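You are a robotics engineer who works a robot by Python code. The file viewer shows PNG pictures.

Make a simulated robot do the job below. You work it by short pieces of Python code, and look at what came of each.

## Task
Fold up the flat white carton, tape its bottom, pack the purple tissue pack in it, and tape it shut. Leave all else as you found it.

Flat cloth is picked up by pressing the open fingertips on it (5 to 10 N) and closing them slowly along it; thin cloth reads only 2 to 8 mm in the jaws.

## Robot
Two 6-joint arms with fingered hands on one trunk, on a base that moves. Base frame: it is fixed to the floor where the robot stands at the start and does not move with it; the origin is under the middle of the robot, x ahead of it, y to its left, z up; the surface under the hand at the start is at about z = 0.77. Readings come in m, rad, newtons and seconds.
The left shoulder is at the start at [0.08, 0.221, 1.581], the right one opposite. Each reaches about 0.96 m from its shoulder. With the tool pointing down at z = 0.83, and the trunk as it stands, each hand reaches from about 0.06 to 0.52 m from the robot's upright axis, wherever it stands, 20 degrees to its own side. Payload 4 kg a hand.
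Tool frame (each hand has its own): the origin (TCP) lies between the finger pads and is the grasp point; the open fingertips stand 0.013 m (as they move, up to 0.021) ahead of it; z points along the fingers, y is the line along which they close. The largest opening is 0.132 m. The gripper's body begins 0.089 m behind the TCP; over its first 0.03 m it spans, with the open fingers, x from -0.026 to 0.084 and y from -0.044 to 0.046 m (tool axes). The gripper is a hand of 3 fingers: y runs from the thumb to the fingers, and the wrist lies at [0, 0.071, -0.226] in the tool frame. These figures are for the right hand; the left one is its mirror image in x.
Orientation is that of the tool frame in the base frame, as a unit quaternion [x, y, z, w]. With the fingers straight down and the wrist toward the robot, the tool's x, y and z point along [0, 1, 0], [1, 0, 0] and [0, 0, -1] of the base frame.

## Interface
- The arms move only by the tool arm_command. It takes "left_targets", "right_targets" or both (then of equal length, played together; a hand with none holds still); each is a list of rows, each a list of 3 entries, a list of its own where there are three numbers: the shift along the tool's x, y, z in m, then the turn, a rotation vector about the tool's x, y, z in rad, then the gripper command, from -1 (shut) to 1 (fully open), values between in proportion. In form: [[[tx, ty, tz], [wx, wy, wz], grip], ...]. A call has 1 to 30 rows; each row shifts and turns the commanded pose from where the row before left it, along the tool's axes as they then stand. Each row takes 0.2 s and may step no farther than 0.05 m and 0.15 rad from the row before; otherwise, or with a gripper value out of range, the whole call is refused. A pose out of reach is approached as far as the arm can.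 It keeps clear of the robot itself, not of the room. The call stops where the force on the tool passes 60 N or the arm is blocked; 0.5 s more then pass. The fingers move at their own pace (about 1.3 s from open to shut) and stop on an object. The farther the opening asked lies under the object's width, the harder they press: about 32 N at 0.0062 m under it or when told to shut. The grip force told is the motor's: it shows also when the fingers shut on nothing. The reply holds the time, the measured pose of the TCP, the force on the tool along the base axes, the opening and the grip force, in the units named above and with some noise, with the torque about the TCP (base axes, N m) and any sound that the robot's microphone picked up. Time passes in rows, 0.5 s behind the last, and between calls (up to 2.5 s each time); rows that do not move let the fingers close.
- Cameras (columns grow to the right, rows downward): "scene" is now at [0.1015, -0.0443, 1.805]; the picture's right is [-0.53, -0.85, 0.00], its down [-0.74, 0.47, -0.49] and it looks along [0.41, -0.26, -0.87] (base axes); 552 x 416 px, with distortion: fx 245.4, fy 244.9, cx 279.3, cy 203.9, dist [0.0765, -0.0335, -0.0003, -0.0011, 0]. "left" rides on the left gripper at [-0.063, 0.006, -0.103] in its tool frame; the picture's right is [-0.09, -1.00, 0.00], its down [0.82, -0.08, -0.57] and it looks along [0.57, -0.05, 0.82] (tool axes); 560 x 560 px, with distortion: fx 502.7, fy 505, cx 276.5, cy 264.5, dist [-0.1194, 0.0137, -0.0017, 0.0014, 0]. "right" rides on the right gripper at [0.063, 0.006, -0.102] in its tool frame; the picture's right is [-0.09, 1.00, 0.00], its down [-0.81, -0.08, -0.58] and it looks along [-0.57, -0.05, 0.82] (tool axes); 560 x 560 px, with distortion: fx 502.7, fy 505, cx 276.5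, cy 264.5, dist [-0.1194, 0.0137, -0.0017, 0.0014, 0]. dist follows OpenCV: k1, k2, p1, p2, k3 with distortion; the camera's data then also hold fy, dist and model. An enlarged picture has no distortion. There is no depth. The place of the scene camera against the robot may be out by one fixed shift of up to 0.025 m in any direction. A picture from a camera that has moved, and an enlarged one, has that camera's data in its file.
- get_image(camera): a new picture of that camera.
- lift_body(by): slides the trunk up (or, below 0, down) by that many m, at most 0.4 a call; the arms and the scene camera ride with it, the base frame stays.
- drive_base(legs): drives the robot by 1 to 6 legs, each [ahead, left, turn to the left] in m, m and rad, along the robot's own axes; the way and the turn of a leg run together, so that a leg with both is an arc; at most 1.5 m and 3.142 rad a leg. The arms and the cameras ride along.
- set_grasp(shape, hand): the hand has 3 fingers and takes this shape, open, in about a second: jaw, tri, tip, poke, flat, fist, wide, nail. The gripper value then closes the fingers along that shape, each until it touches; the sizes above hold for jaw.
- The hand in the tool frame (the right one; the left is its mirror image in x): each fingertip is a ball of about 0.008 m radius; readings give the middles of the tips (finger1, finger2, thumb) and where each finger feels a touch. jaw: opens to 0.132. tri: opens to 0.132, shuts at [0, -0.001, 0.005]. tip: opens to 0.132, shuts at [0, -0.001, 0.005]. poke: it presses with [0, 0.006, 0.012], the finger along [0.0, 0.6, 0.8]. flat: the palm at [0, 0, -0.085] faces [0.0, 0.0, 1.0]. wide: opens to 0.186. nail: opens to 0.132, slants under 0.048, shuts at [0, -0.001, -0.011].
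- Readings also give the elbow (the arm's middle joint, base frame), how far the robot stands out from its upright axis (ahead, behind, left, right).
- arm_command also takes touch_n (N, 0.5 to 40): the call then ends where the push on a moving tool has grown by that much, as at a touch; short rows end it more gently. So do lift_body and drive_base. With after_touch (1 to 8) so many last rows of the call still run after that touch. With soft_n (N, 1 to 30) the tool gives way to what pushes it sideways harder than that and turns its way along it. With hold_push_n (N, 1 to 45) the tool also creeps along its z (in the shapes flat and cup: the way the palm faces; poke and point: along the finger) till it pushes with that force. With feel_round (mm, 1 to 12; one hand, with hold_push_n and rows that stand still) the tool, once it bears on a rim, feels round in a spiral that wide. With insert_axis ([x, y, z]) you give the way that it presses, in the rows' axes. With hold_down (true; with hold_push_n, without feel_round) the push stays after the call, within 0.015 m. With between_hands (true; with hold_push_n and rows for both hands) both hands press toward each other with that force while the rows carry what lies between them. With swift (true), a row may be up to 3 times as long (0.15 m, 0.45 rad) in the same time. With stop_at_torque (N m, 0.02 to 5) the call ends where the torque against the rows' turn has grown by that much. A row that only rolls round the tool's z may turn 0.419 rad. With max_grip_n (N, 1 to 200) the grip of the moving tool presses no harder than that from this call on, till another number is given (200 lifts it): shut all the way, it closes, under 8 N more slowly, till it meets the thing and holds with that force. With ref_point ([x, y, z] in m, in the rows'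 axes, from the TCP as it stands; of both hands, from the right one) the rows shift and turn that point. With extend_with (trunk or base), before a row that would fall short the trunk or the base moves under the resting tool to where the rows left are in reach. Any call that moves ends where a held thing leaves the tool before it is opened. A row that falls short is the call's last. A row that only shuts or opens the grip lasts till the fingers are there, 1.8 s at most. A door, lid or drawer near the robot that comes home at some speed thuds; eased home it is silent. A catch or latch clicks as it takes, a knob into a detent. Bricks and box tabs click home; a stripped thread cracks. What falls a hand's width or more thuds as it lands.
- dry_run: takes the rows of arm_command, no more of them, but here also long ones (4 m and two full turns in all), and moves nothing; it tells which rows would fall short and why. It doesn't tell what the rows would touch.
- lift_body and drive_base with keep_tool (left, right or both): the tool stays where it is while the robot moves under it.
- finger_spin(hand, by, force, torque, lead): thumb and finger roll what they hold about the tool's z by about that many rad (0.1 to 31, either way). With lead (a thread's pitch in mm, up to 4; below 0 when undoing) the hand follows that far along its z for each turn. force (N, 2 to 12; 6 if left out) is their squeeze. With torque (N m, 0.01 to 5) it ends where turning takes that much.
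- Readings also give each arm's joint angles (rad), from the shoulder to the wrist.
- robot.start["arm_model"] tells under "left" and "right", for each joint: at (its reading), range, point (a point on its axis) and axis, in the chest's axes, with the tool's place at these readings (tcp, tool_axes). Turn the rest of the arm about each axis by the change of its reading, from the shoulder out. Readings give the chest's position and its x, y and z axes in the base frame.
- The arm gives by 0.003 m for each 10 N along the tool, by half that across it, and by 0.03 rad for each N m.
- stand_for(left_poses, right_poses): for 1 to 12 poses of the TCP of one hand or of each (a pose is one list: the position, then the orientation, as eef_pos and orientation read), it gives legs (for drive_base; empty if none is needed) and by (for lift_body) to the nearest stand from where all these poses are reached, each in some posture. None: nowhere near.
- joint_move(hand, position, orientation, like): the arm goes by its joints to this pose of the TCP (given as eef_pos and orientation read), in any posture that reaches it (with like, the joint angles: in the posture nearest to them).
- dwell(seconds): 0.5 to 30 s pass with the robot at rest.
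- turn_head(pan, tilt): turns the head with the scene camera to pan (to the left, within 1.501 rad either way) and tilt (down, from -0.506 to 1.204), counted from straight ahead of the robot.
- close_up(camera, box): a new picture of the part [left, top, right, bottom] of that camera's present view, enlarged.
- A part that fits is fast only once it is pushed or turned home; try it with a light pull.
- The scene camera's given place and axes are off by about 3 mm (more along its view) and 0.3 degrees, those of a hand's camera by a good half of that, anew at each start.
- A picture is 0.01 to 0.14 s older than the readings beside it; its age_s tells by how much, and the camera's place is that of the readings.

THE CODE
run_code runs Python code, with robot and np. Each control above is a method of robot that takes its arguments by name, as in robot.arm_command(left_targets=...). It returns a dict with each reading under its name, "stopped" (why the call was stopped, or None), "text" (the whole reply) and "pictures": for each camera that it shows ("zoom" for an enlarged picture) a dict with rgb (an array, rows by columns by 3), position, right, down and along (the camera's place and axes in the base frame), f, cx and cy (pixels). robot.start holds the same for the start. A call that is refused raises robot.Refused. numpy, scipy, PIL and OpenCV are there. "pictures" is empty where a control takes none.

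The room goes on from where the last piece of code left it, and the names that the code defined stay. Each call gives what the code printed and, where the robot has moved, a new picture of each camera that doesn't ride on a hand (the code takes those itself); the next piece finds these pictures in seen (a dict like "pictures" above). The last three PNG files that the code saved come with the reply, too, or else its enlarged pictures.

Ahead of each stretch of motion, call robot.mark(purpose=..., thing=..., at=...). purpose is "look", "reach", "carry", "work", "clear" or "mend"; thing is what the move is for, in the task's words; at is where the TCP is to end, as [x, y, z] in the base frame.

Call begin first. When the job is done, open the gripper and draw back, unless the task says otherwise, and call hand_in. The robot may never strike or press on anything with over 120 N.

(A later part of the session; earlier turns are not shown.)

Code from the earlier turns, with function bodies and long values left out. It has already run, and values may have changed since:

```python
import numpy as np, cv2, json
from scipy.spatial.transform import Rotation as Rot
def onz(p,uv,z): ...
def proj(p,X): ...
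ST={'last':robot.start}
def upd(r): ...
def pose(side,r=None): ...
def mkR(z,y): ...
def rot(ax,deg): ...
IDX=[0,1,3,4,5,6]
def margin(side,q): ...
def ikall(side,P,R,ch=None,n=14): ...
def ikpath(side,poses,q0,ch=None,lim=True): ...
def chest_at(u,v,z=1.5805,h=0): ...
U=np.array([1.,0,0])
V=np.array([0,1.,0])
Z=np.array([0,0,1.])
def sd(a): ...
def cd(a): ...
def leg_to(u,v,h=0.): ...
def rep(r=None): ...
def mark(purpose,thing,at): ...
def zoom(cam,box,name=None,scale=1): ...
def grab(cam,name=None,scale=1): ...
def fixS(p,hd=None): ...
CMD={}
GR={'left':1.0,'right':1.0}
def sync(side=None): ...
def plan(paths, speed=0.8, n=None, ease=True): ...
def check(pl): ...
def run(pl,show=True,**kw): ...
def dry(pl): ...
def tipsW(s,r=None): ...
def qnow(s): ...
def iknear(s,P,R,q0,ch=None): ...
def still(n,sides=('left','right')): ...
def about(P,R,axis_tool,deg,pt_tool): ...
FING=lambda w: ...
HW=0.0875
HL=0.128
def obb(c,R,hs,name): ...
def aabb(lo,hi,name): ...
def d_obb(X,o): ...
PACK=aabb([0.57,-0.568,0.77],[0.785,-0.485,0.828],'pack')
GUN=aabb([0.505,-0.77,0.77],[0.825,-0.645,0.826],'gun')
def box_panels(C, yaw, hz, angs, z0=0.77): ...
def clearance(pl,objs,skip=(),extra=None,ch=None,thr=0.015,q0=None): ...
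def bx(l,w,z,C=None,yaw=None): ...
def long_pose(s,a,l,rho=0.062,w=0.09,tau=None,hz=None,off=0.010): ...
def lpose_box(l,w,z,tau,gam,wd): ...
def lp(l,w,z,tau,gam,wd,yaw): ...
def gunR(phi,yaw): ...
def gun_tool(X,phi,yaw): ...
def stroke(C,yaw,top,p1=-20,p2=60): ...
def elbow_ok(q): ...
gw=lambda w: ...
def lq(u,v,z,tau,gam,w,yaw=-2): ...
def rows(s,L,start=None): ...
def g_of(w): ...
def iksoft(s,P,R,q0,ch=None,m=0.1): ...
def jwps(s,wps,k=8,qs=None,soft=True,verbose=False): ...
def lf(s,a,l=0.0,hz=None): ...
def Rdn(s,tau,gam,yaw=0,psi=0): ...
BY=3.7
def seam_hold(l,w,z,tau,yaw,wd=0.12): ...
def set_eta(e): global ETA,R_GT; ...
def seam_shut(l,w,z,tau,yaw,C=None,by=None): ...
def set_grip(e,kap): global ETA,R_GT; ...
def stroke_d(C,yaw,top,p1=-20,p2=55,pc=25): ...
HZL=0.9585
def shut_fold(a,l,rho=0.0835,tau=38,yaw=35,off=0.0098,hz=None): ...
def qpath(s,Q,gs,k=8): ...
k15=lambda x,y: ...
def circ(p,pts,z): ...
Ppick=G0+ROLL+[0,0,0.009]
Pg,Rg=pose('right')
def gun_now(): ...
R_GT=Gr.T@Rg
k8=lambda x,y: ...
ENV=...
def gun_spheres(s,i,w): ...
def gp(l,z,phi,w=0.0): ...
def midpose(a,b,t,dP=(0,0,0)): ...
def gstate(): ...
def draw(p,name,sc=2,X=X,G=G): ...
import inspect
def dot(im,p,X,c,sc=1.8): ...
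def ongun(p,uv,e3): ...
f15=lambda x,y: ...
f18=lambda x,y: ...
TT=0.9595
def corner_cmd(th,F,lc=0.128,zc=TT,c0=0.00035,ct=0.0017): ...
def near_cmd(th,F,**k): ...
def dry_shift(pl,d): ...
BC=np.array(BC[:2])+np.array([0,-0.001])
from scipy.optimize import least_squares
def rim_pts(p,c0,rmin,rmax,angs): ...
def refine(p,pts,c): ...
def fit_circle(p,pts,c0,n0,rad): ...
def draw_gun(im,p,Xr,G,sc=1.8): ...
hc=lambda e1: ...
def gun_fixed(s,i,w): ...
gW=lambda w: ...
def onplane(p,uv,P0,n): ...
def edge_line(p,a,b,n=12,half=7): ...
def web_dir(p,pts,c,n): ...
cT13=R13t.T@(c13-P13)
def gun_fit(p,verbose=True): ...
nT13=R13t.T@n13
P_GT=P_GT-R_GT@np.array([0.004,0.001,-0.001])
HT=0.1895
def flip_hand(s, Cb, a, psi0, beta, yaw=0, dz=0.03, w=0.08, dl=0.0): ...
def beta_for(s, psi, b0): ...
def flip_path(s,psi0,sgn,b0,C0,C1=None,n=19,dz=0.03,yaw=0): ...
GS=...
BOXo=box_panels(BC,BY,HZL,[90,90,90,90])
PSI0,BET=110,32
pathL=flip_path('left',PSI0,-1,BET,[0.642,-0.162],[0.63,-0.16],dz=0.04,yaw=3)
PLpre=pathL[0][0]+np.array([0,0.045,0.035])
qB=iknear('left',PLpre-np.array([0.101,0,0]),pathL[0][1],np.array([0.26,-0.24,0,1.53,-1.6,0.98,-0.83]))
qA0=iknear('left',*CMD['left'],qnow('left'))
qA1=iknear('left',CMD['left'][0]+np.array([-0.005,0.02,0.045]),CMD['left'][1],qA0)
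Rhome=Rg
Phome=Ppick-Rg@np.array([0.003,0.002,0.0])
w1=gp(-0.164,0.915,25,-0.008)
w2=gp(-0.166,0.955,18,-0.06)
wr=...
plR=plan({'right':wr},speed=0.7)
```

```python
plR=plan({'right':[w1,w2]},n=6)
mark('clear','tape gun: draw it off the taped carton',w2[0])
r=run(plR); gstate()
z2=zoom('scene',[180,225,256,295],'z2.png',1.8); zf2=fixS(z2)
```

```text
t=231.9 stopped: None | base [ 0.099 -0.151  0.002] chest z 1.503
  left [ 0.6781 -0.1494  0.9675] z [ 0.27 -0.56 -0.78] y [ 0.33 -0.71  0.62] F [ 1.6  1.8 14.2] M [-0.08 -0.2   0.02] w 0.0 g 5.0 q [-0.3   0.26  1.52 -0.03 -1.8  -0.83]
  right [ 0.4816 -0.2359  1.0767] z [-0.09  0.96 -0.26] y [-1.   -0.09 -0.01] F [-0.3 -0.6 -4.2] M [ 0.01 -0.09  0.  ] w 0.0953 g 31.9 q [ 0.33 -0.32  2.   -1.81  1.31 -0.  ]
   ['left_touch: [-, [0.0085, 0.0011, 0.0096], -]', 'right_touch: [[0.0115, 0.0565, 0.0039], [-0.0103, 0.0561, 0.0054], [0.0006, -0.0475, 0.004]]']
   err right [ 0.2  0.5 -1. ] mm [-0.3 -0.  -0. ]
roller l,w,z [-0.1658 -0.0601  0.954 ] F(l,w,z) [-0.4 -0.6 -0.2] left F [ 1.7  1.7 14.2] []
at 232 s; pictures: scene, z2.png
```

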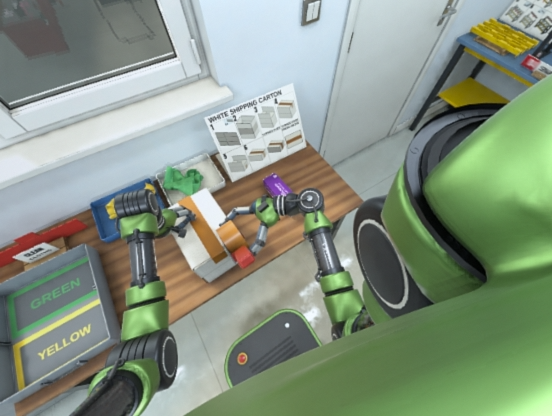

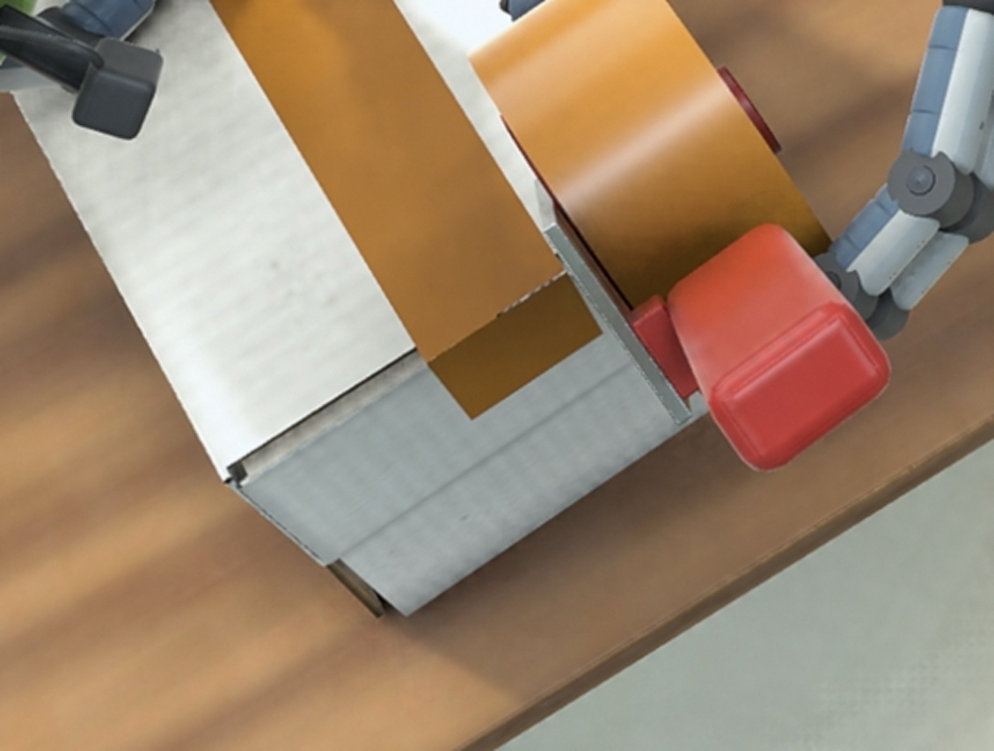

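```python
def both(wl,wr,speed=0.75):
    n=max(len(plan({'left':wl},speed=speed)['left']),len(plan({'right':wr},speed=speed)['right']))
    while True:
        a=plan({'left':wl},n=n)['left']; b=plan({'right':wr},n=n)['right']
        if len(a)==len(b): return {'left':a,'right':b}
        n=max(len(a),len(b))
sync('left')
qA0=iknear('left',*CMD['left'],qnow('left'))
qA1=iknear('left',CMD['left'][0]+np.array([-0.005,0.015,0.045]),CMD['left'][1],qA0)
wl=qpath('left',[qA0,qA1,[0.02,-0.17,0,1.72,-0.9,0.0,-0.8],qB],[-1,-1,-0.4,g_of(0.08)])
wr=jwps('right',[(np.array([0.54,-0.43,1.03]),rot(U,-38)@gp(0,0,42)[1],-1),(Phome+np.array([-0.105,0.01,0.11]),Rhome,-1)])
pl=both(wl,wr); check(pl); clearance(pl,ENV+BOXo+[PACK],extra=gun_spheres); dry(pl)
Q,E=ikpath('left',[(p,r_) for p,r_,g in pl['left']],qnow('left')); print(np.round(Q[:,IDX],2))
```

```text
check left n 28 maxerr 0.0001 minmargin 0.09 maxdq 0.13 end q [ 0.4  -0.23  1.61 -1.69  1.12 -0.72]
 check right n 28 maxerr 0.0001 minmargin 0.27 maxdq 0.10 end q [ 0.83  0.29  1.33 -2.41  1.74 -2.08]
   clr ('left', 'ftip', 'Lflap') (0.0121, 0)
   clr ('left', 'thumb', 'Lflap') (0.0131, 0)
   clr ('left', 'ttip', 'Lflap') (0.013, 0)
   clr ('left', 'ftip', 'Rflap') (0.0128, 0)
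   clr arms (0.0881, 0, 'cam', 'roll')
   clr ('right', 'roller', 'body') (0.0051, 2)
   clr ('right', 'teeth', 'body') (0.0133, 2)
   clr ('right', 'roller', 'Rflap') (0.0141, 2)
   clr ('right', 'teeth', 'Rflap') (0.0091, 2)
   clr ('right', 'roller', 'Nflap') (0.0125, 2)
   clr ('right', 'teeth', 'Nflap') (0.0115, 2)
every row is in reach
left fingertips at the last pose, as now bent (base frame): [[0.511, -0.16, 0.921], [0.501, -0.171, 0.941], [0.509, -0.164, 0.933]]
right fingertips at the last pose, as now bent (base frame): [[0.341, -0.878, 0.917], [0.323, -0.864, 0.91], [0.399, -0.778, 0.913]]
[[-0.3   0.28  1.55 -0.03 -1.84 -0.83]
 [-0.28  0.28  1.62 -0.03 -1.91 -0.85]
 [-0.24  0.25  1.66 -0.06 -1.86 -0.86]
 [-0.21  0.22  1.68 -0.11 -1.75 -0.86]
 [-0.19  0.18  1.69 -0.16 -1.62 -0.85]
 [-0.18  0.15  1.69 -0.21 -1.5  -0.85]
 [-0.16  0.11  1.7  -0.26 -1.37 -0.85]
 [-0.15  0.08  1.7  -0.31 -1.25 -0.84]
 [-0.13  0.05  1.71 -0.37 -1.12 -0.84]
 [-0.12  0.02  1.71 -0.42 -0.99 -0.84]
 [-0.1  -0.01  1.71 -0.48 -0.87 -0.83]
 [-0.09 -0.04  1.72 -0.53 -0.74 -0.83]
 [-0.08 -0.07  1.72 -0.59 -0.61 -0.83]
 [-0.06 -0.1   1.72 -0.65 -0.49 -0.82]
 [-0.04 -0.12  1.72 -0.7  -0.36 -0.82]
 [-0.02 -0.14  1.72 -0.76 -0.24 -0.82]
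 [-0.   -0.16  1.72 -0.82 -0.12 -0.82]
 [ 0.02 -0.17  1.72 -0.86 -0.   -0.84]
 [ 0.05 -0.18  1.72 -0.97  0.12 -0.79]
 [ 0.08 -0.19  1.71 -1.05  0.24 -0.78]
 [ 0.12 -0.2   1.71 -1.13  0.37 -0.77]
 [ 0.16 -0.21  1.7  -1.22  0.5  -0.77]
 [ 0.2  -0.21  1.68 -1.3   0.62 -0.76]
 [ 0.25 -0.22  1.67 -1.4   0.75 -0.75]
 [ 0.3  -0.23  1.65 -1.49  0.87 -0.74]
 [ 0.35 -0.23  1.63 -1.58  0.99 -0.73]
 [ 0.39 -0.23  1.62 -1.66  1.08 -0.72]
 [ 0.4  -0.23  1.61 -1.69  1.12 -0.72]]
at 232 s; pictures: scene
```

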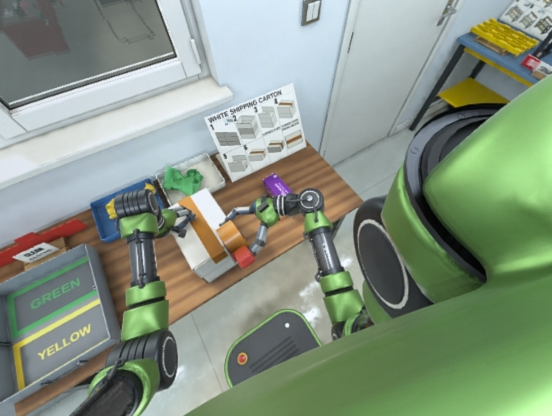

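```python
wr=jwps('right',[(np.array([0.49,-0.32,1.095]),rot(U,-13)@gp(0,0,27)[1],-1),(np.array([0.54,-0.46,1.035]),rot(U,-42)@gp(0,0,45)[1],-1),(Phome+np.array([-0.105,0.01,0.11]),Rhome,-1)])
pl=both(wl,wr); check(pl); clearance(pl,ENV+BOXo+[PACK],extra=gun_spheres)
d=robot.dry_run(**{s+'_targets':rows(s,L) for s,L in pl.items()})['text']; print(d[:200])
if d.startswith('every'):
    mark('carry','tape gun: back to its place while the carton is turned over and packed',wr[-1][0])
    r=run(pl)
```

```text
check left n 28 maxerr 0.0001 minmargin 0.09 maxdq 0.13 end q [ 0.4  -0.23  1.61 -1.69  1.12 -0.72]
 check right n 28 maxerr 0.0001 minmargin 0.27 maxdq 0.10 end q [ 0.83  0.29  1.33 -2.41  1.74 -2.08]
   clr ('left', 'ftip', 'Lflap') (0.0121, 0)
   clr ('left', 'thumb', 'Lflap') (0.0131, 0)
   clr ('left', 'ttip', 'Lflap') (0.013, 0)
   clr ('left', 'ftip', 'Rflap') (0.0128, 0)
   clr arms (0.0909, 0, 'cam', 'roll')
every row is in reach
left fingertips at the last pose, as now bent (base frame): [[0.511, -0.16, 0.921], [0.501, -0.171, 0.941], [0.509, -0.164, 0.933]]
right fingertips at the last pose, as now bent
t=239.0 stopped: None | base [ 0.099 -0.151  0.002] chest z 1.502
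  left [ 0.5347 -0.0123  0.9331] z [ 0.14 -0.86 -0.5 ] y [-0.95  0.01 -0.3 ] F [-0.7  0.4 -0.2] M [-0.01 -0.02  0.01] w 0.0792 g 0.1 q [ 0.43 -0.24  1.61 -1.69  1.14 -0.72]
  right [ 0.5829 -0.685   0.9167] z [ 0.23 -0.09 -0.97] y [-0.34 -0.94  0.  ] F [ 0.6  0.1 -4. ] M [ 0.05 -0.04  0.02] w 0.0952 g 31.4 q [ 0.83  0.27  1.37 -2.41  1.75 -2.06]
   ['right_touch: [[0.011, 0.0557, 0.0043], [-0.0103, 0.0546, 0.0051], [0.0001, -0.0488, 0.004]]']
   err left [-2.9  1.2 -5.4] mm [0.1 0.6 0.1]
   err right [-0.1  1.1  0.5] mm [ 0.1  0.5 -0.1]
at 239 s; pictures: scene
```

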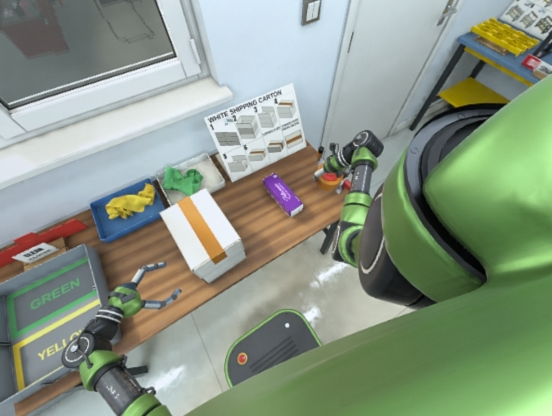

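```python
mark('carry','tape gun: back to its place while the carton is turned over and packed',Phome+np.array([0,0,0.11]))
r=upd(robot.drive_base(legs=[leg_to(0.20,-0.155,0)])); rep(r); sync()
R16=grab('right'); c_,n_,a_=gun_fit(R16)
z2=zoom('scene',[155,200,275,315],'z2.png',1.8); zf2=fixS(z2)
```

```text
t=241.1 stopped: None | base [ 0.203 -0.158 -0.002] chest z 1.503
  left [ 0.6343 -0.0176  0.9331] z [ 0.14 -0.86 -0.5 ] y [-0.95  0.01 -0.3 ] F [ 0.5 -0.1  0.1] M [ 0.04 -0.03  0.01] w 0.0792 g 0.2 q [ 0.43 -0.24  1.61 -1.69  1.14 -0.73]
  right [ 0.681  -0.691   0.9177] z [ 0.24 -0.09 -0.97] y [-0.34 -0.94  0.  ] F [-0.   0.4 -4.4] M [ 0.02 -0.05  0.  ] w 0.095 g 31.9 q [ 0.83  0.27  1.37 -2.41  1.75 -2.06]
   ['right_touch: [[0.0111, 0.0554, 0.0045], [-0.0092, 0.0548, 0.004], [-0.0001, -0.0487, 0.0032]]']
roll face (tool) [ 0.0035  0.0043 -0.0152] n [ 0.16   0.018 -0.987] turn 5.0 deg res 0.0001
at 241 s; pictures: scene, z2.png
```

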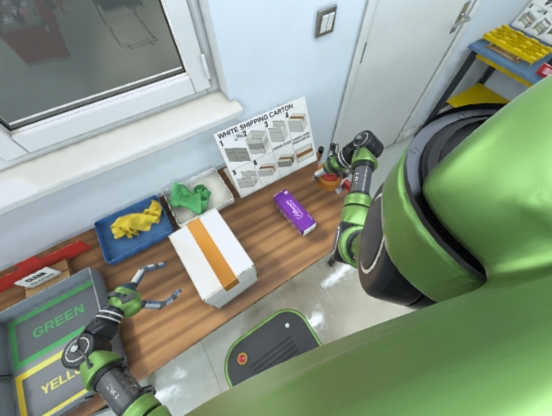

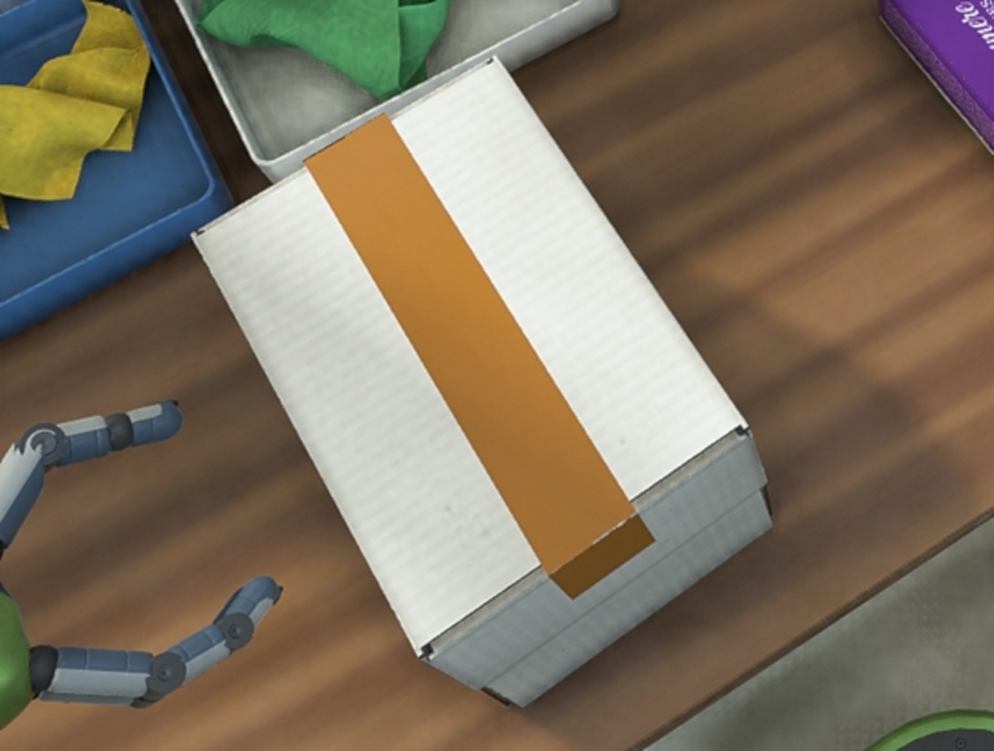

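```python
Ghome=Rg@R_GT.T; face_home=Ppick+Rg@cT13
R_GT0=R_GT.copy(); P_GT0=P_GT.copy()
def gun_in_tool(c,n,ang):
    G0=R_GT0.T; ax=np.cross(nT13,n); Rt=Rot.from_rotvec(ax/np.linalg.norm(ax)*np.arcsin(np.linalg.norm(ax))).as_matrix() if np.linalg.norm(ax)>1e-6 else np.eye(3)
    return Rt@G0@rot([0,0,1],ang)
Gt=gun_in_tool(c_,n_,a_)
Rput=Ghome@Gt.T; Pput=face_home-Rput@c_
print(Pput,Rput[:,2],Rput[:,1],Ppick)
mark('carry','tape gun: back to its place while the carton is turned over and packed',Pput)
pl=plan({'right':[(Pput+[0,0,0.012],Rput,-1)]},speed=0.6); check(pl)
r=run(pl,show=False)
r=run(plan({'right':[(Pput+[0,0,-0.010],Rput,-1)]},n=5,ease=False),touch_n=5)
```

```text
[ 0.6871 -0.6955  0.8062] [ 0.1833 -0.0753 -0.9802] [-0.4168 -0.9089 -0.0081] [ 0.69  -0.699  0.807]
 check right n 6 maxerr 0.0000 minmargin 0.28 maxdq 0.11 end q [ 0.82  0.4   0.88 -2.42  1.46 -2.19]
t=244.4 stopped: stopped in row 5 (right hand): the force on the tool changed by as much as was asked; the commanded pose now lies on the row's line, as far along as the tool got | base [ 0.203 -0.158 -0.002] chest z 1.503
  left [ 0.6354 -0.0183  0.9327] z [ 0.14 -0.86 -0.5 ] y [-0.95  0.01 -0.3 ] F [-0.1  0.4  0.3] M [-0.03 -0.02  0.02] w 0.0792 g 0.0 q [ 0.43 -0.24  1.61 -1.69  1.14 -0.72]
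  right [ 0.6889 -0.6957  0.8042] z [ 0.18 -0.08 -0.98] y [-0.42 -0.91  0.  ] F [ 1.1 -0.6 -1.6] M [-0.02  0.08  0.01] w 0.0944 g 31.5 q [ 0.82  0.4   0.85 -2.42  1.43 -2.21]
   ['right_touch: [[0.0105, 0.0555, 0.0036], [-0.0098, 0.0554, 0.0056], [0.0, -0.0497, 0.0037]]']
   err right [ 1.8 -0.3  8. ] mm [-0.4  0.2 -0.2]
at 244 s; pictures: scene
```

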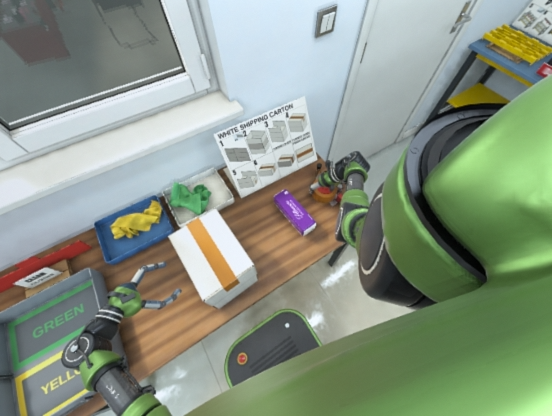

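```python
Cn=onz(zf2,[f18(192,236),f18(495,55),f18(748,425),f18(420,658)],TT); print(Cn.round(4))
BC=Cn.mean(0)[:2]; dl=(Cn[0]-Cn[3])+(Cn[1]-Cn[2]); dw=(Cn[0]-Cn[1])+(Cn[3]-Cn[2]); BY=float(np.degrees(np.arctan2(dl[1],dl[0])))
print(BC,BY,np.degrees(np.arctan2(-dw[0],dw[1])),np.linalg.norm(dl)/2,np.linalg.norm(dw)/2)
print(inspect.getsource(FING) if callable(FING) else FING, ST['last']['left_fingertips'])
```

```text
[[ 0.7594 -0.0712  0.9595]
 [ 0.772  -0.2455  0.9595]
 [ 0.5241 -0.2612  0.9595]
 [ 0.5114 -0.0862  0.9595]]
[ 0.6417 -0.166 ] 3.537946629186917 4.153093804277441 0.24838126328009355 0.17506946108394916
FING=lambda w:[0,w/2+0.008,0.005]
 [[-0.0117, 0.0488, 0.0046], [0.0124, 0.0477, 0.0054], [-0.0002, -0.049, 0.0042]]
at 244 s; pictures: none, as the robot has not moved
```

```python
BC=np.array([0.640,-0.164]); BY=3.6
BC1=np.array([0.628,-0.160]); BY1=3.0
def flip_state(k,clear=0.008):
    a=-180*k; s_,c_a=abs(sd(a)),abs(cd(a))
    hgt=np.sqrt((HT/2*c_a)**2+(0.160*s_)**2+2*HT/2*HL*s_*c_a*0.8)
    hgt=max(hgt,HL*s_+HT/2*c_a)
    Cb=np.array([*(BC+(BC1-BC)*k),0.77+hgt+clear]); return Cb,a,BY+(BY1-BY)*k
def flip_pose(s,k,clear=0.008,out=0.0):
    Cb,a,yw=flip_state(k,clear); b=beta_for(s,PSI0+a,BET); b0=beta_for(s,PSI0,BET)
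    dz=0.042-0.008*abs(np.radians(b-b0))
    P,R=flip_hand(s,Cb,a,PSI0,b,yw,dz)
    return (P+rot(Z,yw)@V*out*(1 if s=='left' else -1),R,g_of(0.08))
w_=np.ones(29); w_[0]=w_[-1]=0.4; w_[1]=w_[-2]=0.75; ks=np.r_[0,np.cumsum(w_)/w_.sum()]
FL={s:[flip_pose(s,k) for k in ks] for s in ('left','right')}
pre={s:flip_pose(s,0,0.0,0.008) for s in FL}
for s in FL:
    rr=rows(s,FL[s],start=flip_pose(s,0,0.0)[:2]); print(s,max(np.linalg.norm(x[0]) for x in rr).round(3),max(np.linalg.norm(x[1]) for x in rr).round(3),FL[s][0][0].round(3),FL[s][-1][0].round(3))
sync('right'); P_,R_=CMD['right']
wr=jwps('right',[(P_+np.array([-0.004,0.003,0.035]),R_,0.9),(np.array([0.675,-0.62,0.93]),rot(U,12)@rot(Z,-15)@R_,0.8),(pre['right'][0]+np.array([0,-0.07,0.035]),pre['right'][1],g_of(0.08)),pre['right']],verbose=True)
wl=[(pre['left'][0]+np.array([0,0.015,0.005]),pre['left'][1],g_of(0.08)),pre['left']]
GR['right']=0.9
pl=both(wl,wr); pl={s:[(CMD[s][0],CMD[s][1],GR[s])]*2+L for s,L in pl.items()}
BOXo=box_panels(BC,BY,HZL,[90,90,90,90])
check(pl); clearance(pl,ENV+BOXo+[PACK]); dry(pl)
q0={s:ikpath(s,[(p,r_) for p,r_,g in pl[s]],qnow(s))[0][-1] for s in pl}
def boxk(i):
    Cb,a,yw=flip_state(ks[i]); return ENV+[PACK,GUN,obb(Cb,rot(Z,yw)@rot(V,-a),[HL,HW,HT/2],'box')]
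clearance(FL,boxk,q0=q0)
for s in FL:
    Q,E=ikpath(s,[(p,r_) for p,r_,g in FL[s]],q0[s]); print(s,E.max().round(4),round(min(margin(s,x) for x in Q),2),np.abs(np.diff(Q,axis=0)).max().round(2))
dry({s:[pl[s][len(pl[s])//3],pl[s][2*len(pl[s])//3],pre[s]]+FL[s][1::2]+[FL[s][-1]] for s in FL})
```

```text
left 0.014 0.132 [ 0.635 -0.061  0.912] [ 0.623 -0.057  0.836]
right 0.014 0.132 [ 0.648 -0.267  0.912] [ 0.634 -0.263  0.836]
  wp 0 [ 0.82  0.35  1.03 -2.43  1.53 -2.12] tilt off 0 deg pos off 0.000
  wp 1 [ 0.78  0.17  1.52 -2.28  1.65 -1.57] tilt off 0 deg pos off 0.000
  wp 2 [ 0.53 -0.08  1.48 -1.72  1.36 -0.74] tilt off 0 deg pos off 0.000
 check left n 22 maxerr 0.0000 minmargin 0.87 maxdq 0.01 end q [ 0.3  -0.25  1.52 -1.6   1.   -0.83]
 check right n 22 maxerr 0.0002 minmargin 0.35 maxdq 0.18 end q [ 0.33 -0.13  1.41 -1.65  1.16 -0.83]
   clr arms (0.191, 21, 'ftip', 'ftip')
   clr ('left', 'ftip', 'body') (0.008, 21)
   clr ('left', 'ttip', 'body') (0.0089, 21)
   clr ('right', 'ftip', 'body') (0.008, 21)
   clr ('right', 'ttip', 'body') (0.0089, 21)
every row is in reach
left fingertips at the last pose, as now bent (base frame): [[0.555, -0.216, 0.877], [0.546, -0.226, 0.897], [0.639, -0.247, 0.917]]
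right fingertips at the last pose, as now bent (base frame): [[0.49, -0.439, 0.877], [0.487, -0.425, 0.896], [0.596, -0.449, 0.922]]
   clr ('left', 'ftip', 'box') (-0.0, 28)
   clr ('left', 'finger', 'box') (0.0142, 3)
   clr ('left', 'thumb', 'box') (0.0132, 4)
   clr ('left', 'ttip', 'box') (0.0008, 3)
   clr ('right', 'finger', 'box') (0.0142, 3)
   clr ('right', 'ftip', 'box') (-0.0, 29)
   clr ('right', 'thumb', 'box') (0.0132, 4)
   clr ('right', 'ttip', 'box') (0.0008, 3)
   clr arms (0.175, 28, 'ftip', 'ftip')
left 0.0 0.17 0.21
right 0.0 0.13 0.19
every row is in reach
left fingertips at the last pose, as now bent (base frame): [[0.622, -0.247, 0.862], [0.632, -0.237, 0.842], [0.538, -0.227, 0.816]]
right fingertips at the last pose, as now bent (base frame): [[0.585, -0.436, 0.87], [0.589, -0.448, 0.85], [0.486, -0.411, 0.817]]
at 244 s; pictures: scene
```

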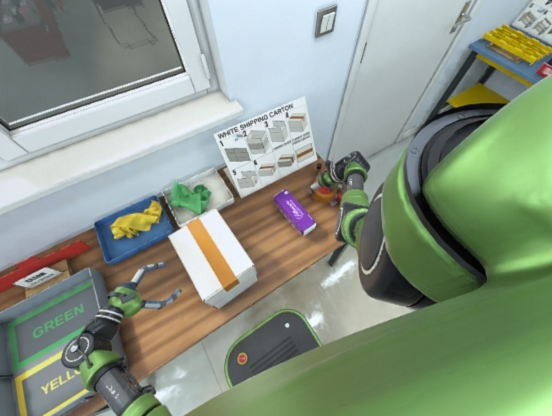

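```python
_fp=flip_pose
def flip_pose(s,k,clear=0.008,out=0.0):
    P,R,g=_fp(s,k,clear,out); return (P,R@rot([1,0,0],-0.7),g)
pre={s:flip_pose(s,0,0.0,0.006) for s in FL}
wr=jwps('right',[(P_+np.array([-0.005,0.003,0.045]),R_,0.9),(np.array([0.675,-0.62,0.935]),rot(U,12)@rot(Z,-15)@R_,0.8),(pre['right'][0]+np.array([0,-0.07,0.035]),pre['right'][1],g_of(0.08)),pre['right']])
wl=[(pre['left'][0]+np.array([0,0.015,0.005]),pre['left'][1],g_of(0.08)),pre['left']]
pl=both(wl,wr); pl={s:[(CMD[s][0],CMD[s][1],GR[s])]*2+L for s,L in pl.items()}
mark('reach','white carton: take it by its long walls to turn it upright',pre['right'][0])
r=run(pl)
z2=zoom('scene',[155,200,275,315],'z2.png',1.8); zf2=fixS(z2)
z3=zoom('scene',[290,145,380,225],'z3.png',1.4)
print({s:tipsW(s).round(3).tolist() for s in FL})
```

```text
t=251.0 stopped: None | base [ 0.203 -0.158 -0.002] chest z 1.501
  left [ 0.6359 -0.0578  0.9044] z [ 0.14 -0.86 -0.5 ] y [-0.95  0.01 -0.3 ] F [-0.5  0.9  0.7] M [-0.01 -0.   -0.04] w 0.0792 g 0.0 q [ 0.29 -0.25  1.53 -1.62  1.   -0.81]
  right [ 0.6468 -0.2715  0.9061] z [ 0.04  0.87 -0.49] y [-0.94 -0.13 -0.3 ] F [-0.5 -0.1  0.1] M [-0.01 -0.    0.  ] w 0.0793 g 0.0 q [ 0.32 -0.13  1.44 -1.66  1.16 -0.81]
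   err left [ 1.4 -2.4  0.1] mm [-0.2  0.2 -0.1]
   err right [-1.3  1.   1.8] mm [ 0.2 -0.2  0. ]
{'left': [[0.593, -0.055, 0.878], [0.588, -0.068, 0.898], [0.683, -0.062, 0.917]], 'right': [[0.606, -0.28, 0.879], [0.598, -0.267, 0.898], [0.692, -0.261, 0.919]]}
at 251 s; pictures: scene, z2.png, z3.png
```

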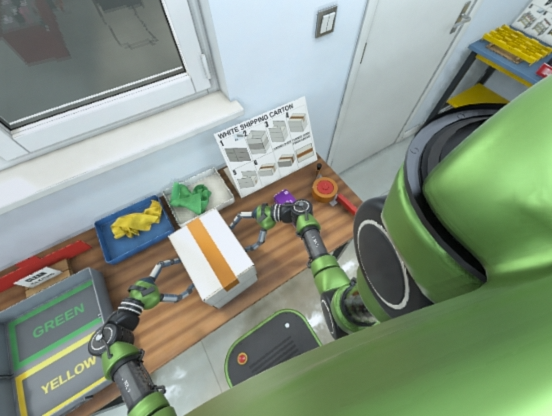

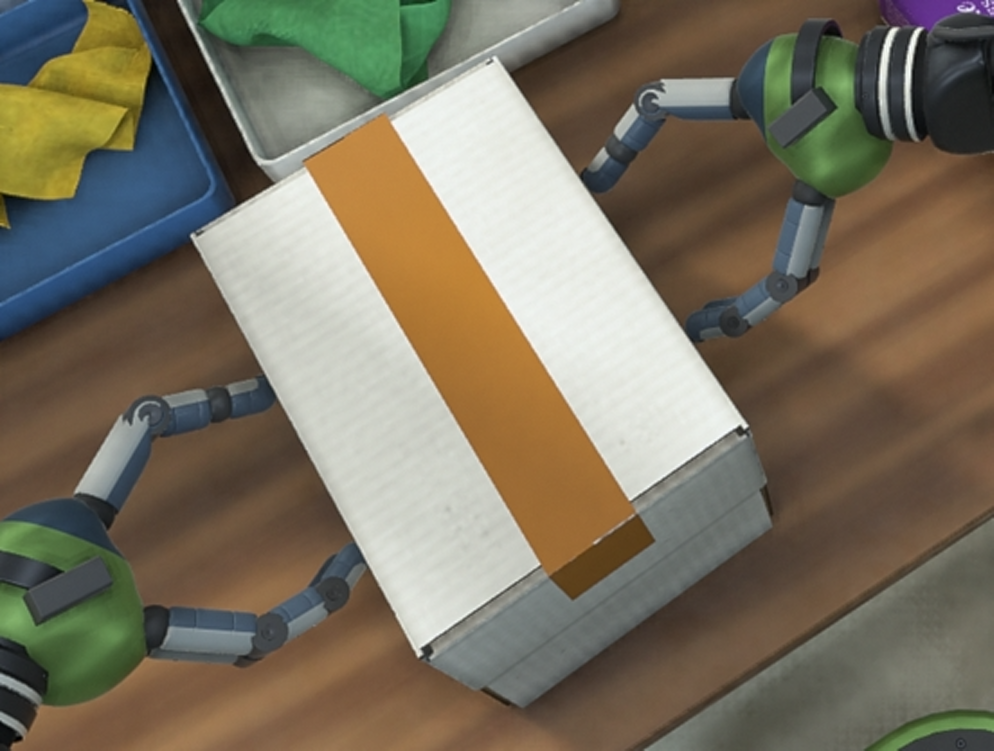

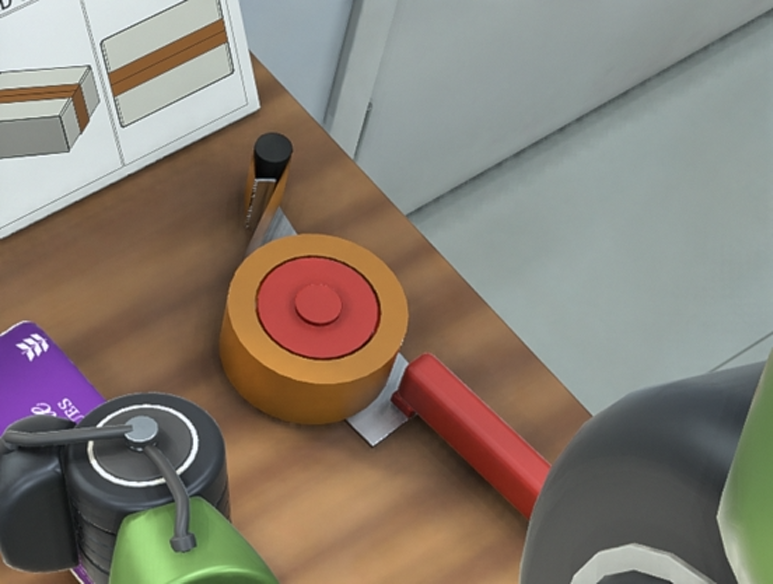

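```python
mark('work','white carton: turn it upright between both hands',pre['right'][0])
r=run(still(5),hold_push_n=8,between_hands=True)
print([l for l in r['text'].split('\n') if 'press' in l or 'squeez' in l])
for s in FL: print(s,(pose(s)[0]-flip_pose(s,0,0.0)[0]).round(4))
```

```text
t=252.5 stopped: None | base [ 0.203 -0.158 -0.002] chest z 1.501
  left [ 0.6349 -0.0572  0.9046] z [ 0.15 -0.86 -0.5 ] y [-0.95  0.   -0.3 ] F [-0.6  7.2 -0.3] M [-0.05  0.04  0.34] w 0.0807 g 0.1 q [ 0.28 -0.26  1.54 -1.61  0.98 -0.81]
  right [ 0.6472 -0.2703  0.9069] z [ 0.05  0.87 -0.49] y [-0.95 -0.12 -0.3 ] F [ 0.2 -8.3 -1.2] M [ 0.12  0.02 -0.38] w 0.0803 g 0.0 q [ 0.32 -0.14  1.44 -1.65  1.15 -0.81]
   ['left_mean force: [1.21, 5.68, -0.33]', 'left_touch: [-, -, [0.0048, -0.0548, 0.0132]]', 'right_mean force: [-1.15, -5.79, -0.22]', 'right_touch: [-, -, [-0.0044, -0.0553, 0.0131]]']
   err left [ 0.5 -1.9  0.3] mm [-0.2  0.3  0.6]
   err right [-0.9  2.2  2.6] mm [ 0.3 -0.1 -0.7]
[]
left [0.0001 0.0041 0.0003]
right [-0.0005 -0.0038  0.0026]
at 252 s; pictures: scene
```

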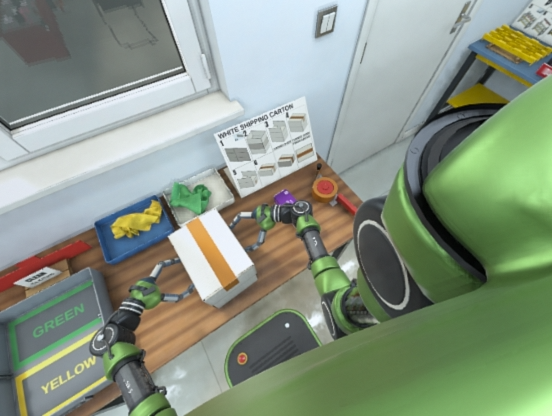

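```python
THP=np.array([0,-0.052,0.012])
pl={}
for s in FL:
    P,R=CMD[s]; pl[s]=[(*about(P,R,[1,0,0],d,THP),GR[s]) for d in (1.0,2.0,2.6,2.6,2.6)]
r=run(pl,hold_push_n=8,between_hands=True)
```

```text
t=254.2 stopped: None | base [ 0.203 -0.158 -0.002] chest z 1.502
  left [ 0.6348 -0.0568  0.9046] z [ 0.18 -0.86 -0.48] y [-0.95 -0.02 -0.32] F [-0.5  9.   4.1] M [-0.03  0.22 -0.48] w 0.0796 g 0.1 q [ 0.29 -0.26  1.53 -1.57  0.98 -0.85]
  right [ 0.6472 -0.2702  0.907 ] z [ 0.07  0.87 -0.48] y [-0.94 -0.11 -0.32] F [ 1.7 -8.7  1.7] M [-0.02  0.1   0.37] w 0.0778 g 0.0 q [ 0.32 -0.15  1.44 -1.62  1.14 -0.84]
   ['left_mean force: [1.58, 9.0, 3.62]', 'left_touch: [-, [0.0164, 0.051, 0.0144], -]', 'right_mean force: [-1.61, -8.31, 2.03]', 'right_touch: [-, [-0.0161, 0.0489, 0.0145], -]']
   err left [-0.   2.4  1.3] mm [ 0.1  0.2 -1.1]
   err right [ 0.3 -1.9  1.4] mm [-0.2  0.1  1.6]
at 254 s; pictures: scene
```

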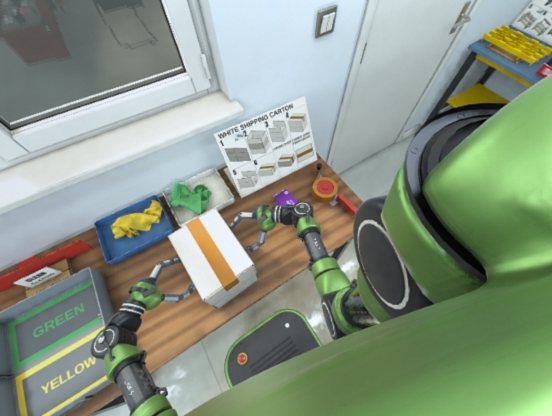

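```python
def flip_pose(s,k,clear=0.008,out=0.0):
    P,R,g=_fp(s,k,clear,out); b=beta_for(s,PSI0-180*k,BET); return (P,R@rot([1,0,0],-1.2+1.7*abs(b)/30),g)
pl={}
for s in FL:
    P,R=CMD[s]; pl[s]=[(P+np.array([0,0,dz]),R@rot([1,0,0],d),GR[s]) for d,dz in ((-0.7,0),(-1.4,0),(-1.4,0.002),(-1.4,0.006),(-1.4,0.009))]
r=run(pl,hold_push_n=14,between_hands=True)
for s in FL: print(s,(pose(s)[0]-flip_pose(s,0)[0]).round(4),np.degrees(Rot.from_matrix(flip_pose(s,0)[1].T@pose(s)[1]).as_rotvec()).round(1))
```

```text
t=256.1 stopped: None | base [ 0.203 -0.158 -0.002] chest z 1.501
  left [ 0.6357 -0.0582  0.9117] z [ 0.17 -0.85 -0.5 ] y [-0.95 -0.   -0.31] F [-1.2 12.6  0.2] M [ 0.03 -0.06 -0.23] w 0.0796 g 0.1 q [ 0.28 -0.27  1.57 -1.61  0.98 -0.81]
  right [ 0.6471 -0.2698  0.9158] z [ 0.06  0.87 -0.49] y [-0.94 -0.12 -0.32] F [  1.5 -12.5  -0.6] M [0.01 0.07 0.17] w 0.0805 g 0.0 q [ 0.32 -0.15  1.48 -1.65  1.15 -0.8 ]
   ['left_touch: [-, [0.0164, 0.0502, 0.0143], [0.0046, -0.0546, 0.0129]]', 'right_touch: [-, [-0.016, 0.0503, 0.0138], [-0.0051, -0.055, 0.0139]]']
   err left [ 0.9 -1.4 -1.9] mm [ 0.3 -0.3  0.6]
   err right [-0.   0.4 -0.2] mm [ 0.1 -0.3 -0.7]
left [ 0.0009  0.0031 -0.0006] [-0.1 -0.2 -0.1]
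right [-0.0006 -0.0033  0.0035] [ 0.1 -0.1 -0.3]
at 256 s; pictures: scene
```

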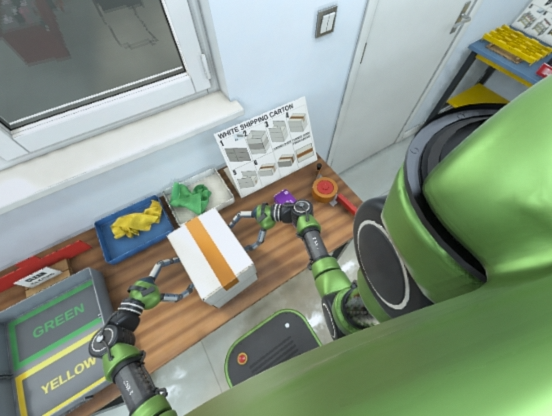

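```python
off={s:pose(s)[0]-flip_pose(s,0)[0] for s in FL}
def flip_cmd(s,k):
    P,R,g=flip_pose(s,k,0.008+0.017*min(1,k*1.5)); Rb=rot(Z,BY)@rot(V,180*k)@rot(Z,-BY)
    return (P+Rb@off[s],R,g)
for s in FL: CMD[s]=flip_cmd(s,0)[:2]
FL={s:[flip_cmd(s,k) for k in ks[1:]] for s in FL}
dry(FL)
mark('carry','white carton: turn it upright between both hands',FL['right'][-1][0])
r=run(FL,hold_push_n=14,between_hands=True)
z2=zoom('scene',[155,200,275,315],'z2.png',1.8); zf2=fixS(z2)
```

```text
every row is in reach
left fingertips at the last pose, as now bent (base frame): [[0.619, -0.248, 0.88], [0.629, -0.238, 0.861], [0.535, -0.226, 0.835]]
right fingertips at the last pose, as now bent (base frame): [[0.578, -0.431, 0.875], [0.582, -0.444, 0.855], [0.493, -0.411, 0.828]]
t=262.6 stopped: None | base [ 0.203 -0.158 -0.002] chest z 1.503
  left [ 0.6207 -0.0533  0.8555] z [ 0.28 -0.85 -0.44] y [0.92 0.11 0.37] F [-0.2 13.   0.5] M [-0.12 -0.    0.17] w 0.0681 g 1.7 q [ 0.24 -0.01  1.25 -2.43  1.9   2.43]
  right [ 0.6355 -0.2651  0.8483] z [ 0.19  0.88 -0.44] y [ 0.93 -0.01  0.38] F [  0.5 -12.4   0.4] M [ 0.04  0.01 -0.02] w 0.0734 g 1.0 q [ 0.22  0.11  1.1  -2.5   1.92  2.32]
   ['left_touch: [[-0.0159, 0.0437, 0.0142], -, [-0.0053, -0.0464, 0.0124]]', 'right_touch: [[0.0164, 0.0443, 0.0131], -, [0.0053, -0.0501, 0.0139]]']
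   err left [-1.2  1.   1.4] mm [-0.3 -0.   0.6]
   err right [ 0.6  0.7 -1.7] mm [ 0.3 -0.4  0.2]
at 263 s; pictures: scene, z2.png
```

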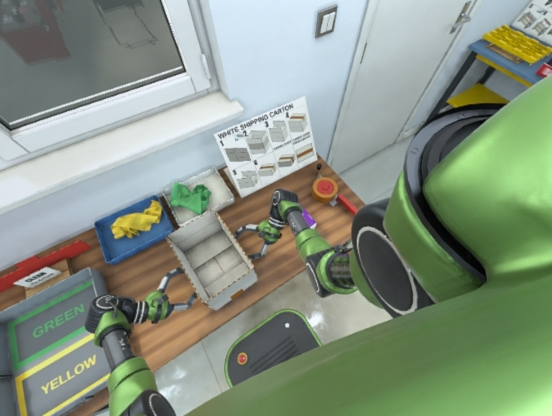

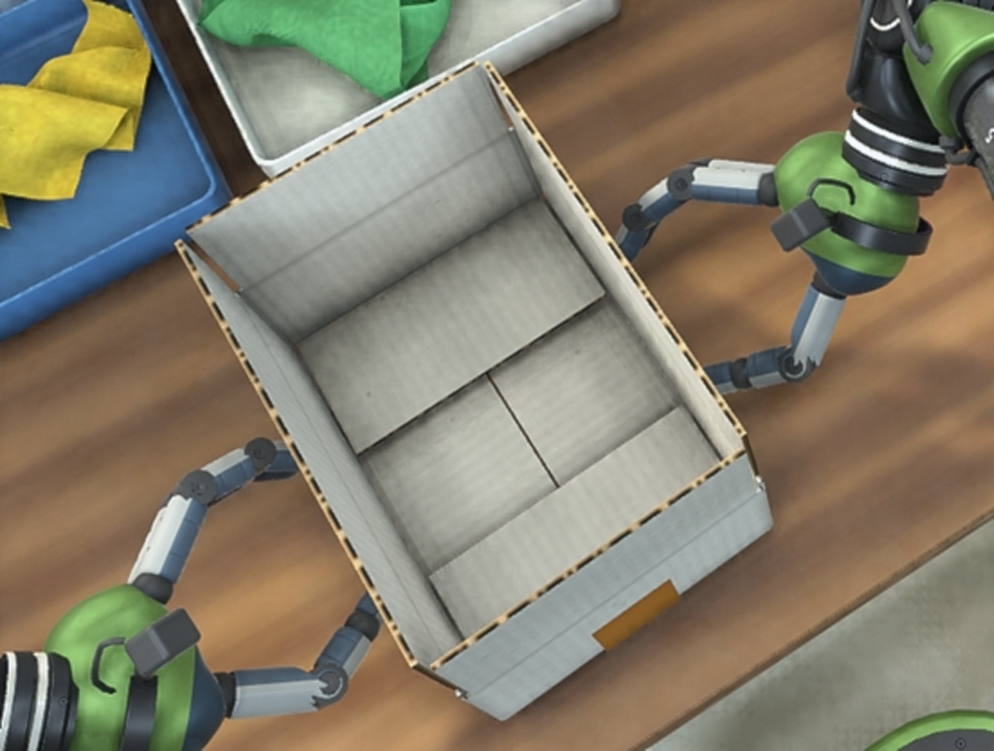

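```python
def fit_box(p,obs,x0):
    def res(x):
        R=Rot.from_rotvec(x[3:]).as_matrix(); return (proj(p,[x[:3]+R@np.array(o[0]) for o in obs])-np.array([o[1] for o in obs])).ravel()
    s=least_squares(res,x0); print('bottom centre',s.x[:3].round(4),'rot deg',np.degrees(s.x[3:]).round(1),'res px',np.abs(s.fun).mean().round(2)); return s.x
obs=[((0.122,0.086,0.1895),f18(180,243)),((0.122,-0.086,0.1895),f18(488,64)),((-0.122,-0.086,0.1895),f18(744,435)),((-0.122,0.086,0.1895),f18(416,666)),((-0.128,0.0875,0.002),f18(503,720)),((-0.128,-0.0875,0.002),f18(773,527)),((0.125,0.0845,0.007),f18(298,345)),((0.125,-0.0845,0.007),f18(543,198))]
xb=fit_box(zf2,obs,np.array([0.63,-0.16,0.795,0,0,0.05]))
R_=Rot.from_rotvec(xb[3:]).as_matrix()
A=onplane(zf2,[f18(592,635),f18(670,580),f18(605,651),f18(680,596)],xb[:3]+R_@np.array([-0.128,0,0]),R_[:,0]); print(((A-xb[:3])@R_).round(4))
```

```text
bottom centre [ 0.6417 -0.1588  0.7769] rot deg [ 0.6 -1.5  3.9] res px 0.67
[[-0.128   0.0238  0.0511]
 [-0.128  -0.0242  0.0486]
 [-0.128   0.025  -0.0039]
 [-0.128  -0.0243 -0.0026]]
at 263 s; pictures: none, as the robot has not moved
```

```python
pl={s:[(CMD[s][0]+np.array([0,0,-0.005*i]),CMD[s][1],GR[s]) for i in range(1,8)] for s in FL}
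mark('carry','white carton: set it down upright',pl['right'][-1][0]+np.array([0,0,0.01]))
r=run(pl,hold_push_n=12,between_hands=True,touch_n=3)
```

```text
t=264.1 stopped: stopped in row 6 (right hand): the force on the tool changed by as much as was asked; the commanded pose now lies on the row's line, as far along as the tool got | base [ 0.203 -0.158 -0.002] chest z 1.502
  left [ 0.6197 -0.0525  0.8364] z [ 0.28 -0.85 -0.44] y [0.92 0.11 0.37] F [-0.1  1.7 -0.6] M [-0.01  0.05  0.08] w 0.0772 g 0.7 q [ 0.24  0.02  1.17 -2.45  1.86  2.39]
  right [ 0.6339 -0.2663  0.8336] z [ 0.18  0.88 -0.44] y [ 0.93 -0.    0.38] F [-0.2 -2.4  0.5] M [ 0.01 -0.02 -0.04] w 0.0773 g 1.1 q [ 0.22  0.14  1.01 -2.52  1.87  2.28]
   ['left_touch: [[-0.0162, 0.0496, 0.0142], -, [-0.0049, -0.0514, 0.0143]]', 'right_touch: [[0.0156, 0.0491, 0.0145], -, [0.0053, -0.0522, 0.0141]]']
   err left [-1.   0.9 15.9] mm [-0.   0.3 -0.1]
   err right [-1.6 -1.2 20.3] mm [ 0.  -0.   0.1]
at 264 s; pictures: scene
```

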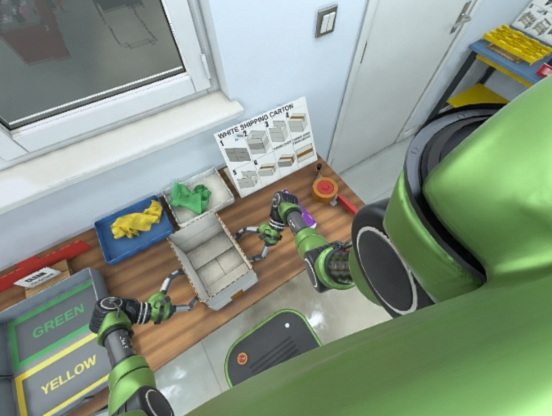

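```python
z2=zoom('scene',[155,200,275,315],'z2.png',1.8); zf2=fixS(z2)
def Rdown(yaw,pitch=0,lean=0):
    # y along heading yaw; pitch>0 points the fingers away from the robot; lean>0 points them to the left
    return rot(U,lean)@rot(V,-pitch)@mkR(-Z,np.array([cd(yaw),sd(yaw),0]))
for zc in (1.50,1.58):
  ch=chest_at(0.2,-0.155,zc); print('chest',zc)
  for nm,yaw,pit,lean in (('y=+v',95,0,0),('y=+v',95,12,0),('y=-v',-85,20,0),('y=-v',-85,30,0)):
    o=[]
    for P in ((0.685,-0.523,0.803),(0.66,-0.45,0.96),(0.64,-0.33,1.01),(0.635,-0.16,1.01),(0.635,-0.16,0.81)):
        q=[q for q in ikall('right',P,Rdown(yaw,pit,lean),ch,n=10) if q[5]>0]
        o.append(np.round(q[0][[3,4,5,6]],2).tolist() if q else None)
    print(nm,pit,o)
  for nm,P,R in (('F start',(0.735,-0.195,0.935),Rdown(3,10,5)),('F start20',(0.735,-0.195,0.935),Rdown(3,20,5)),('hold',(0.63,-0.195,0.862),Rdown(3,0,8)),('hold hi',(0.63,-0.195,0.98),Rdown(3,5,8)),('hold -u',(0.63,-0.2,0.87),Rdown(183,0,0))):
        q=[q for q in ikall('right',P,R,ch,n=12) if q[5]>0]; print(nm,np.round(q[0][IDX],2) if q else None)
```

```text
chest 1.5
y=+v 0 [[1.28, 2.43, 1.25, 1.48], [1.87, 2.44, 1.73, 1.31], None, None, [1.12, 2.57, 1.77, 2.18]]
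y=+v 12 [[1.4, 2.42, 1.07, 1.6], [1.98, 2.45, 1.56, 1.46], [2.09, 2.35, 1.91, 1.62], None, [1.24, 2.48, 1.71, 2.34]]
y=-v 20 [[1.26, -2.43, 1.58, -2.44], [1.93, -2.37, 1.84, -2.01], [2.18, -2.42, 1.72, -1.66], [2.11, -2.64, 1.42, -1.24], [1.52, -2.51, 0.92, -1.58]]
y=-v 30 [[1.29, -2.34, 1.5, -2.62], [1.97, -2.32, 1.72, -2.18], [2.23, -2.41, 1.54, -1.83], [2.15, -2.73, 1.23, -1.31], [1.54, -2.52, 0.71, -1.66]]
F start None
F start20 None
hold None
hold hi None
hold -u [-0.56 -0.14  1.74  2.76  1.    0.61]
chest 1.58
y=+v 0 [[0.85, 2.34, 1.03, 1.71], [1.65, 2.45, 1.55, 1.46], [1.8, 2.43, 1.87, 1.62], None, [0.61, 2.58, 1.47, 2.37]]
y=+v 12 [[1.02, 2.29, 0.88, 1.84], [1.76, 2.43, 1.38, 1.61], [1.9, 2.39, 1.74, 1.79], [1.65, 2.41, 1.99, 2.1], [0.8, 2.48, 1.46, 2.53]]
y=-v 20 [[0.81, -2.41, 1.34, -2.65], [1.71, -2.4, 1.67, -2.17], [1.98, -2.43, 1.53, -1.82], [1.91, -2.61, 1.21, -1.36], [1.17, -2.35, 0.72, -1.81]]
y=-v 30 [[0.84, -2.3, 1.29, -2.85], [1.74, -2.33, 1.56, -2.35], [2.01, -2.39, 1.36, -1.99], [1.94, -2.68, 1.01, -1.43], [1.17, -2.27, 0.52, -1.97]]
F start None
F start20 None
hold [-0.35  0.26  1.   -2.83  1.89 -2.89]
hold hi None
hold -u [-0.56 -0.1   1.46  2.69  0.78  0.73]
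at 264 s; pictures: z2.png
```

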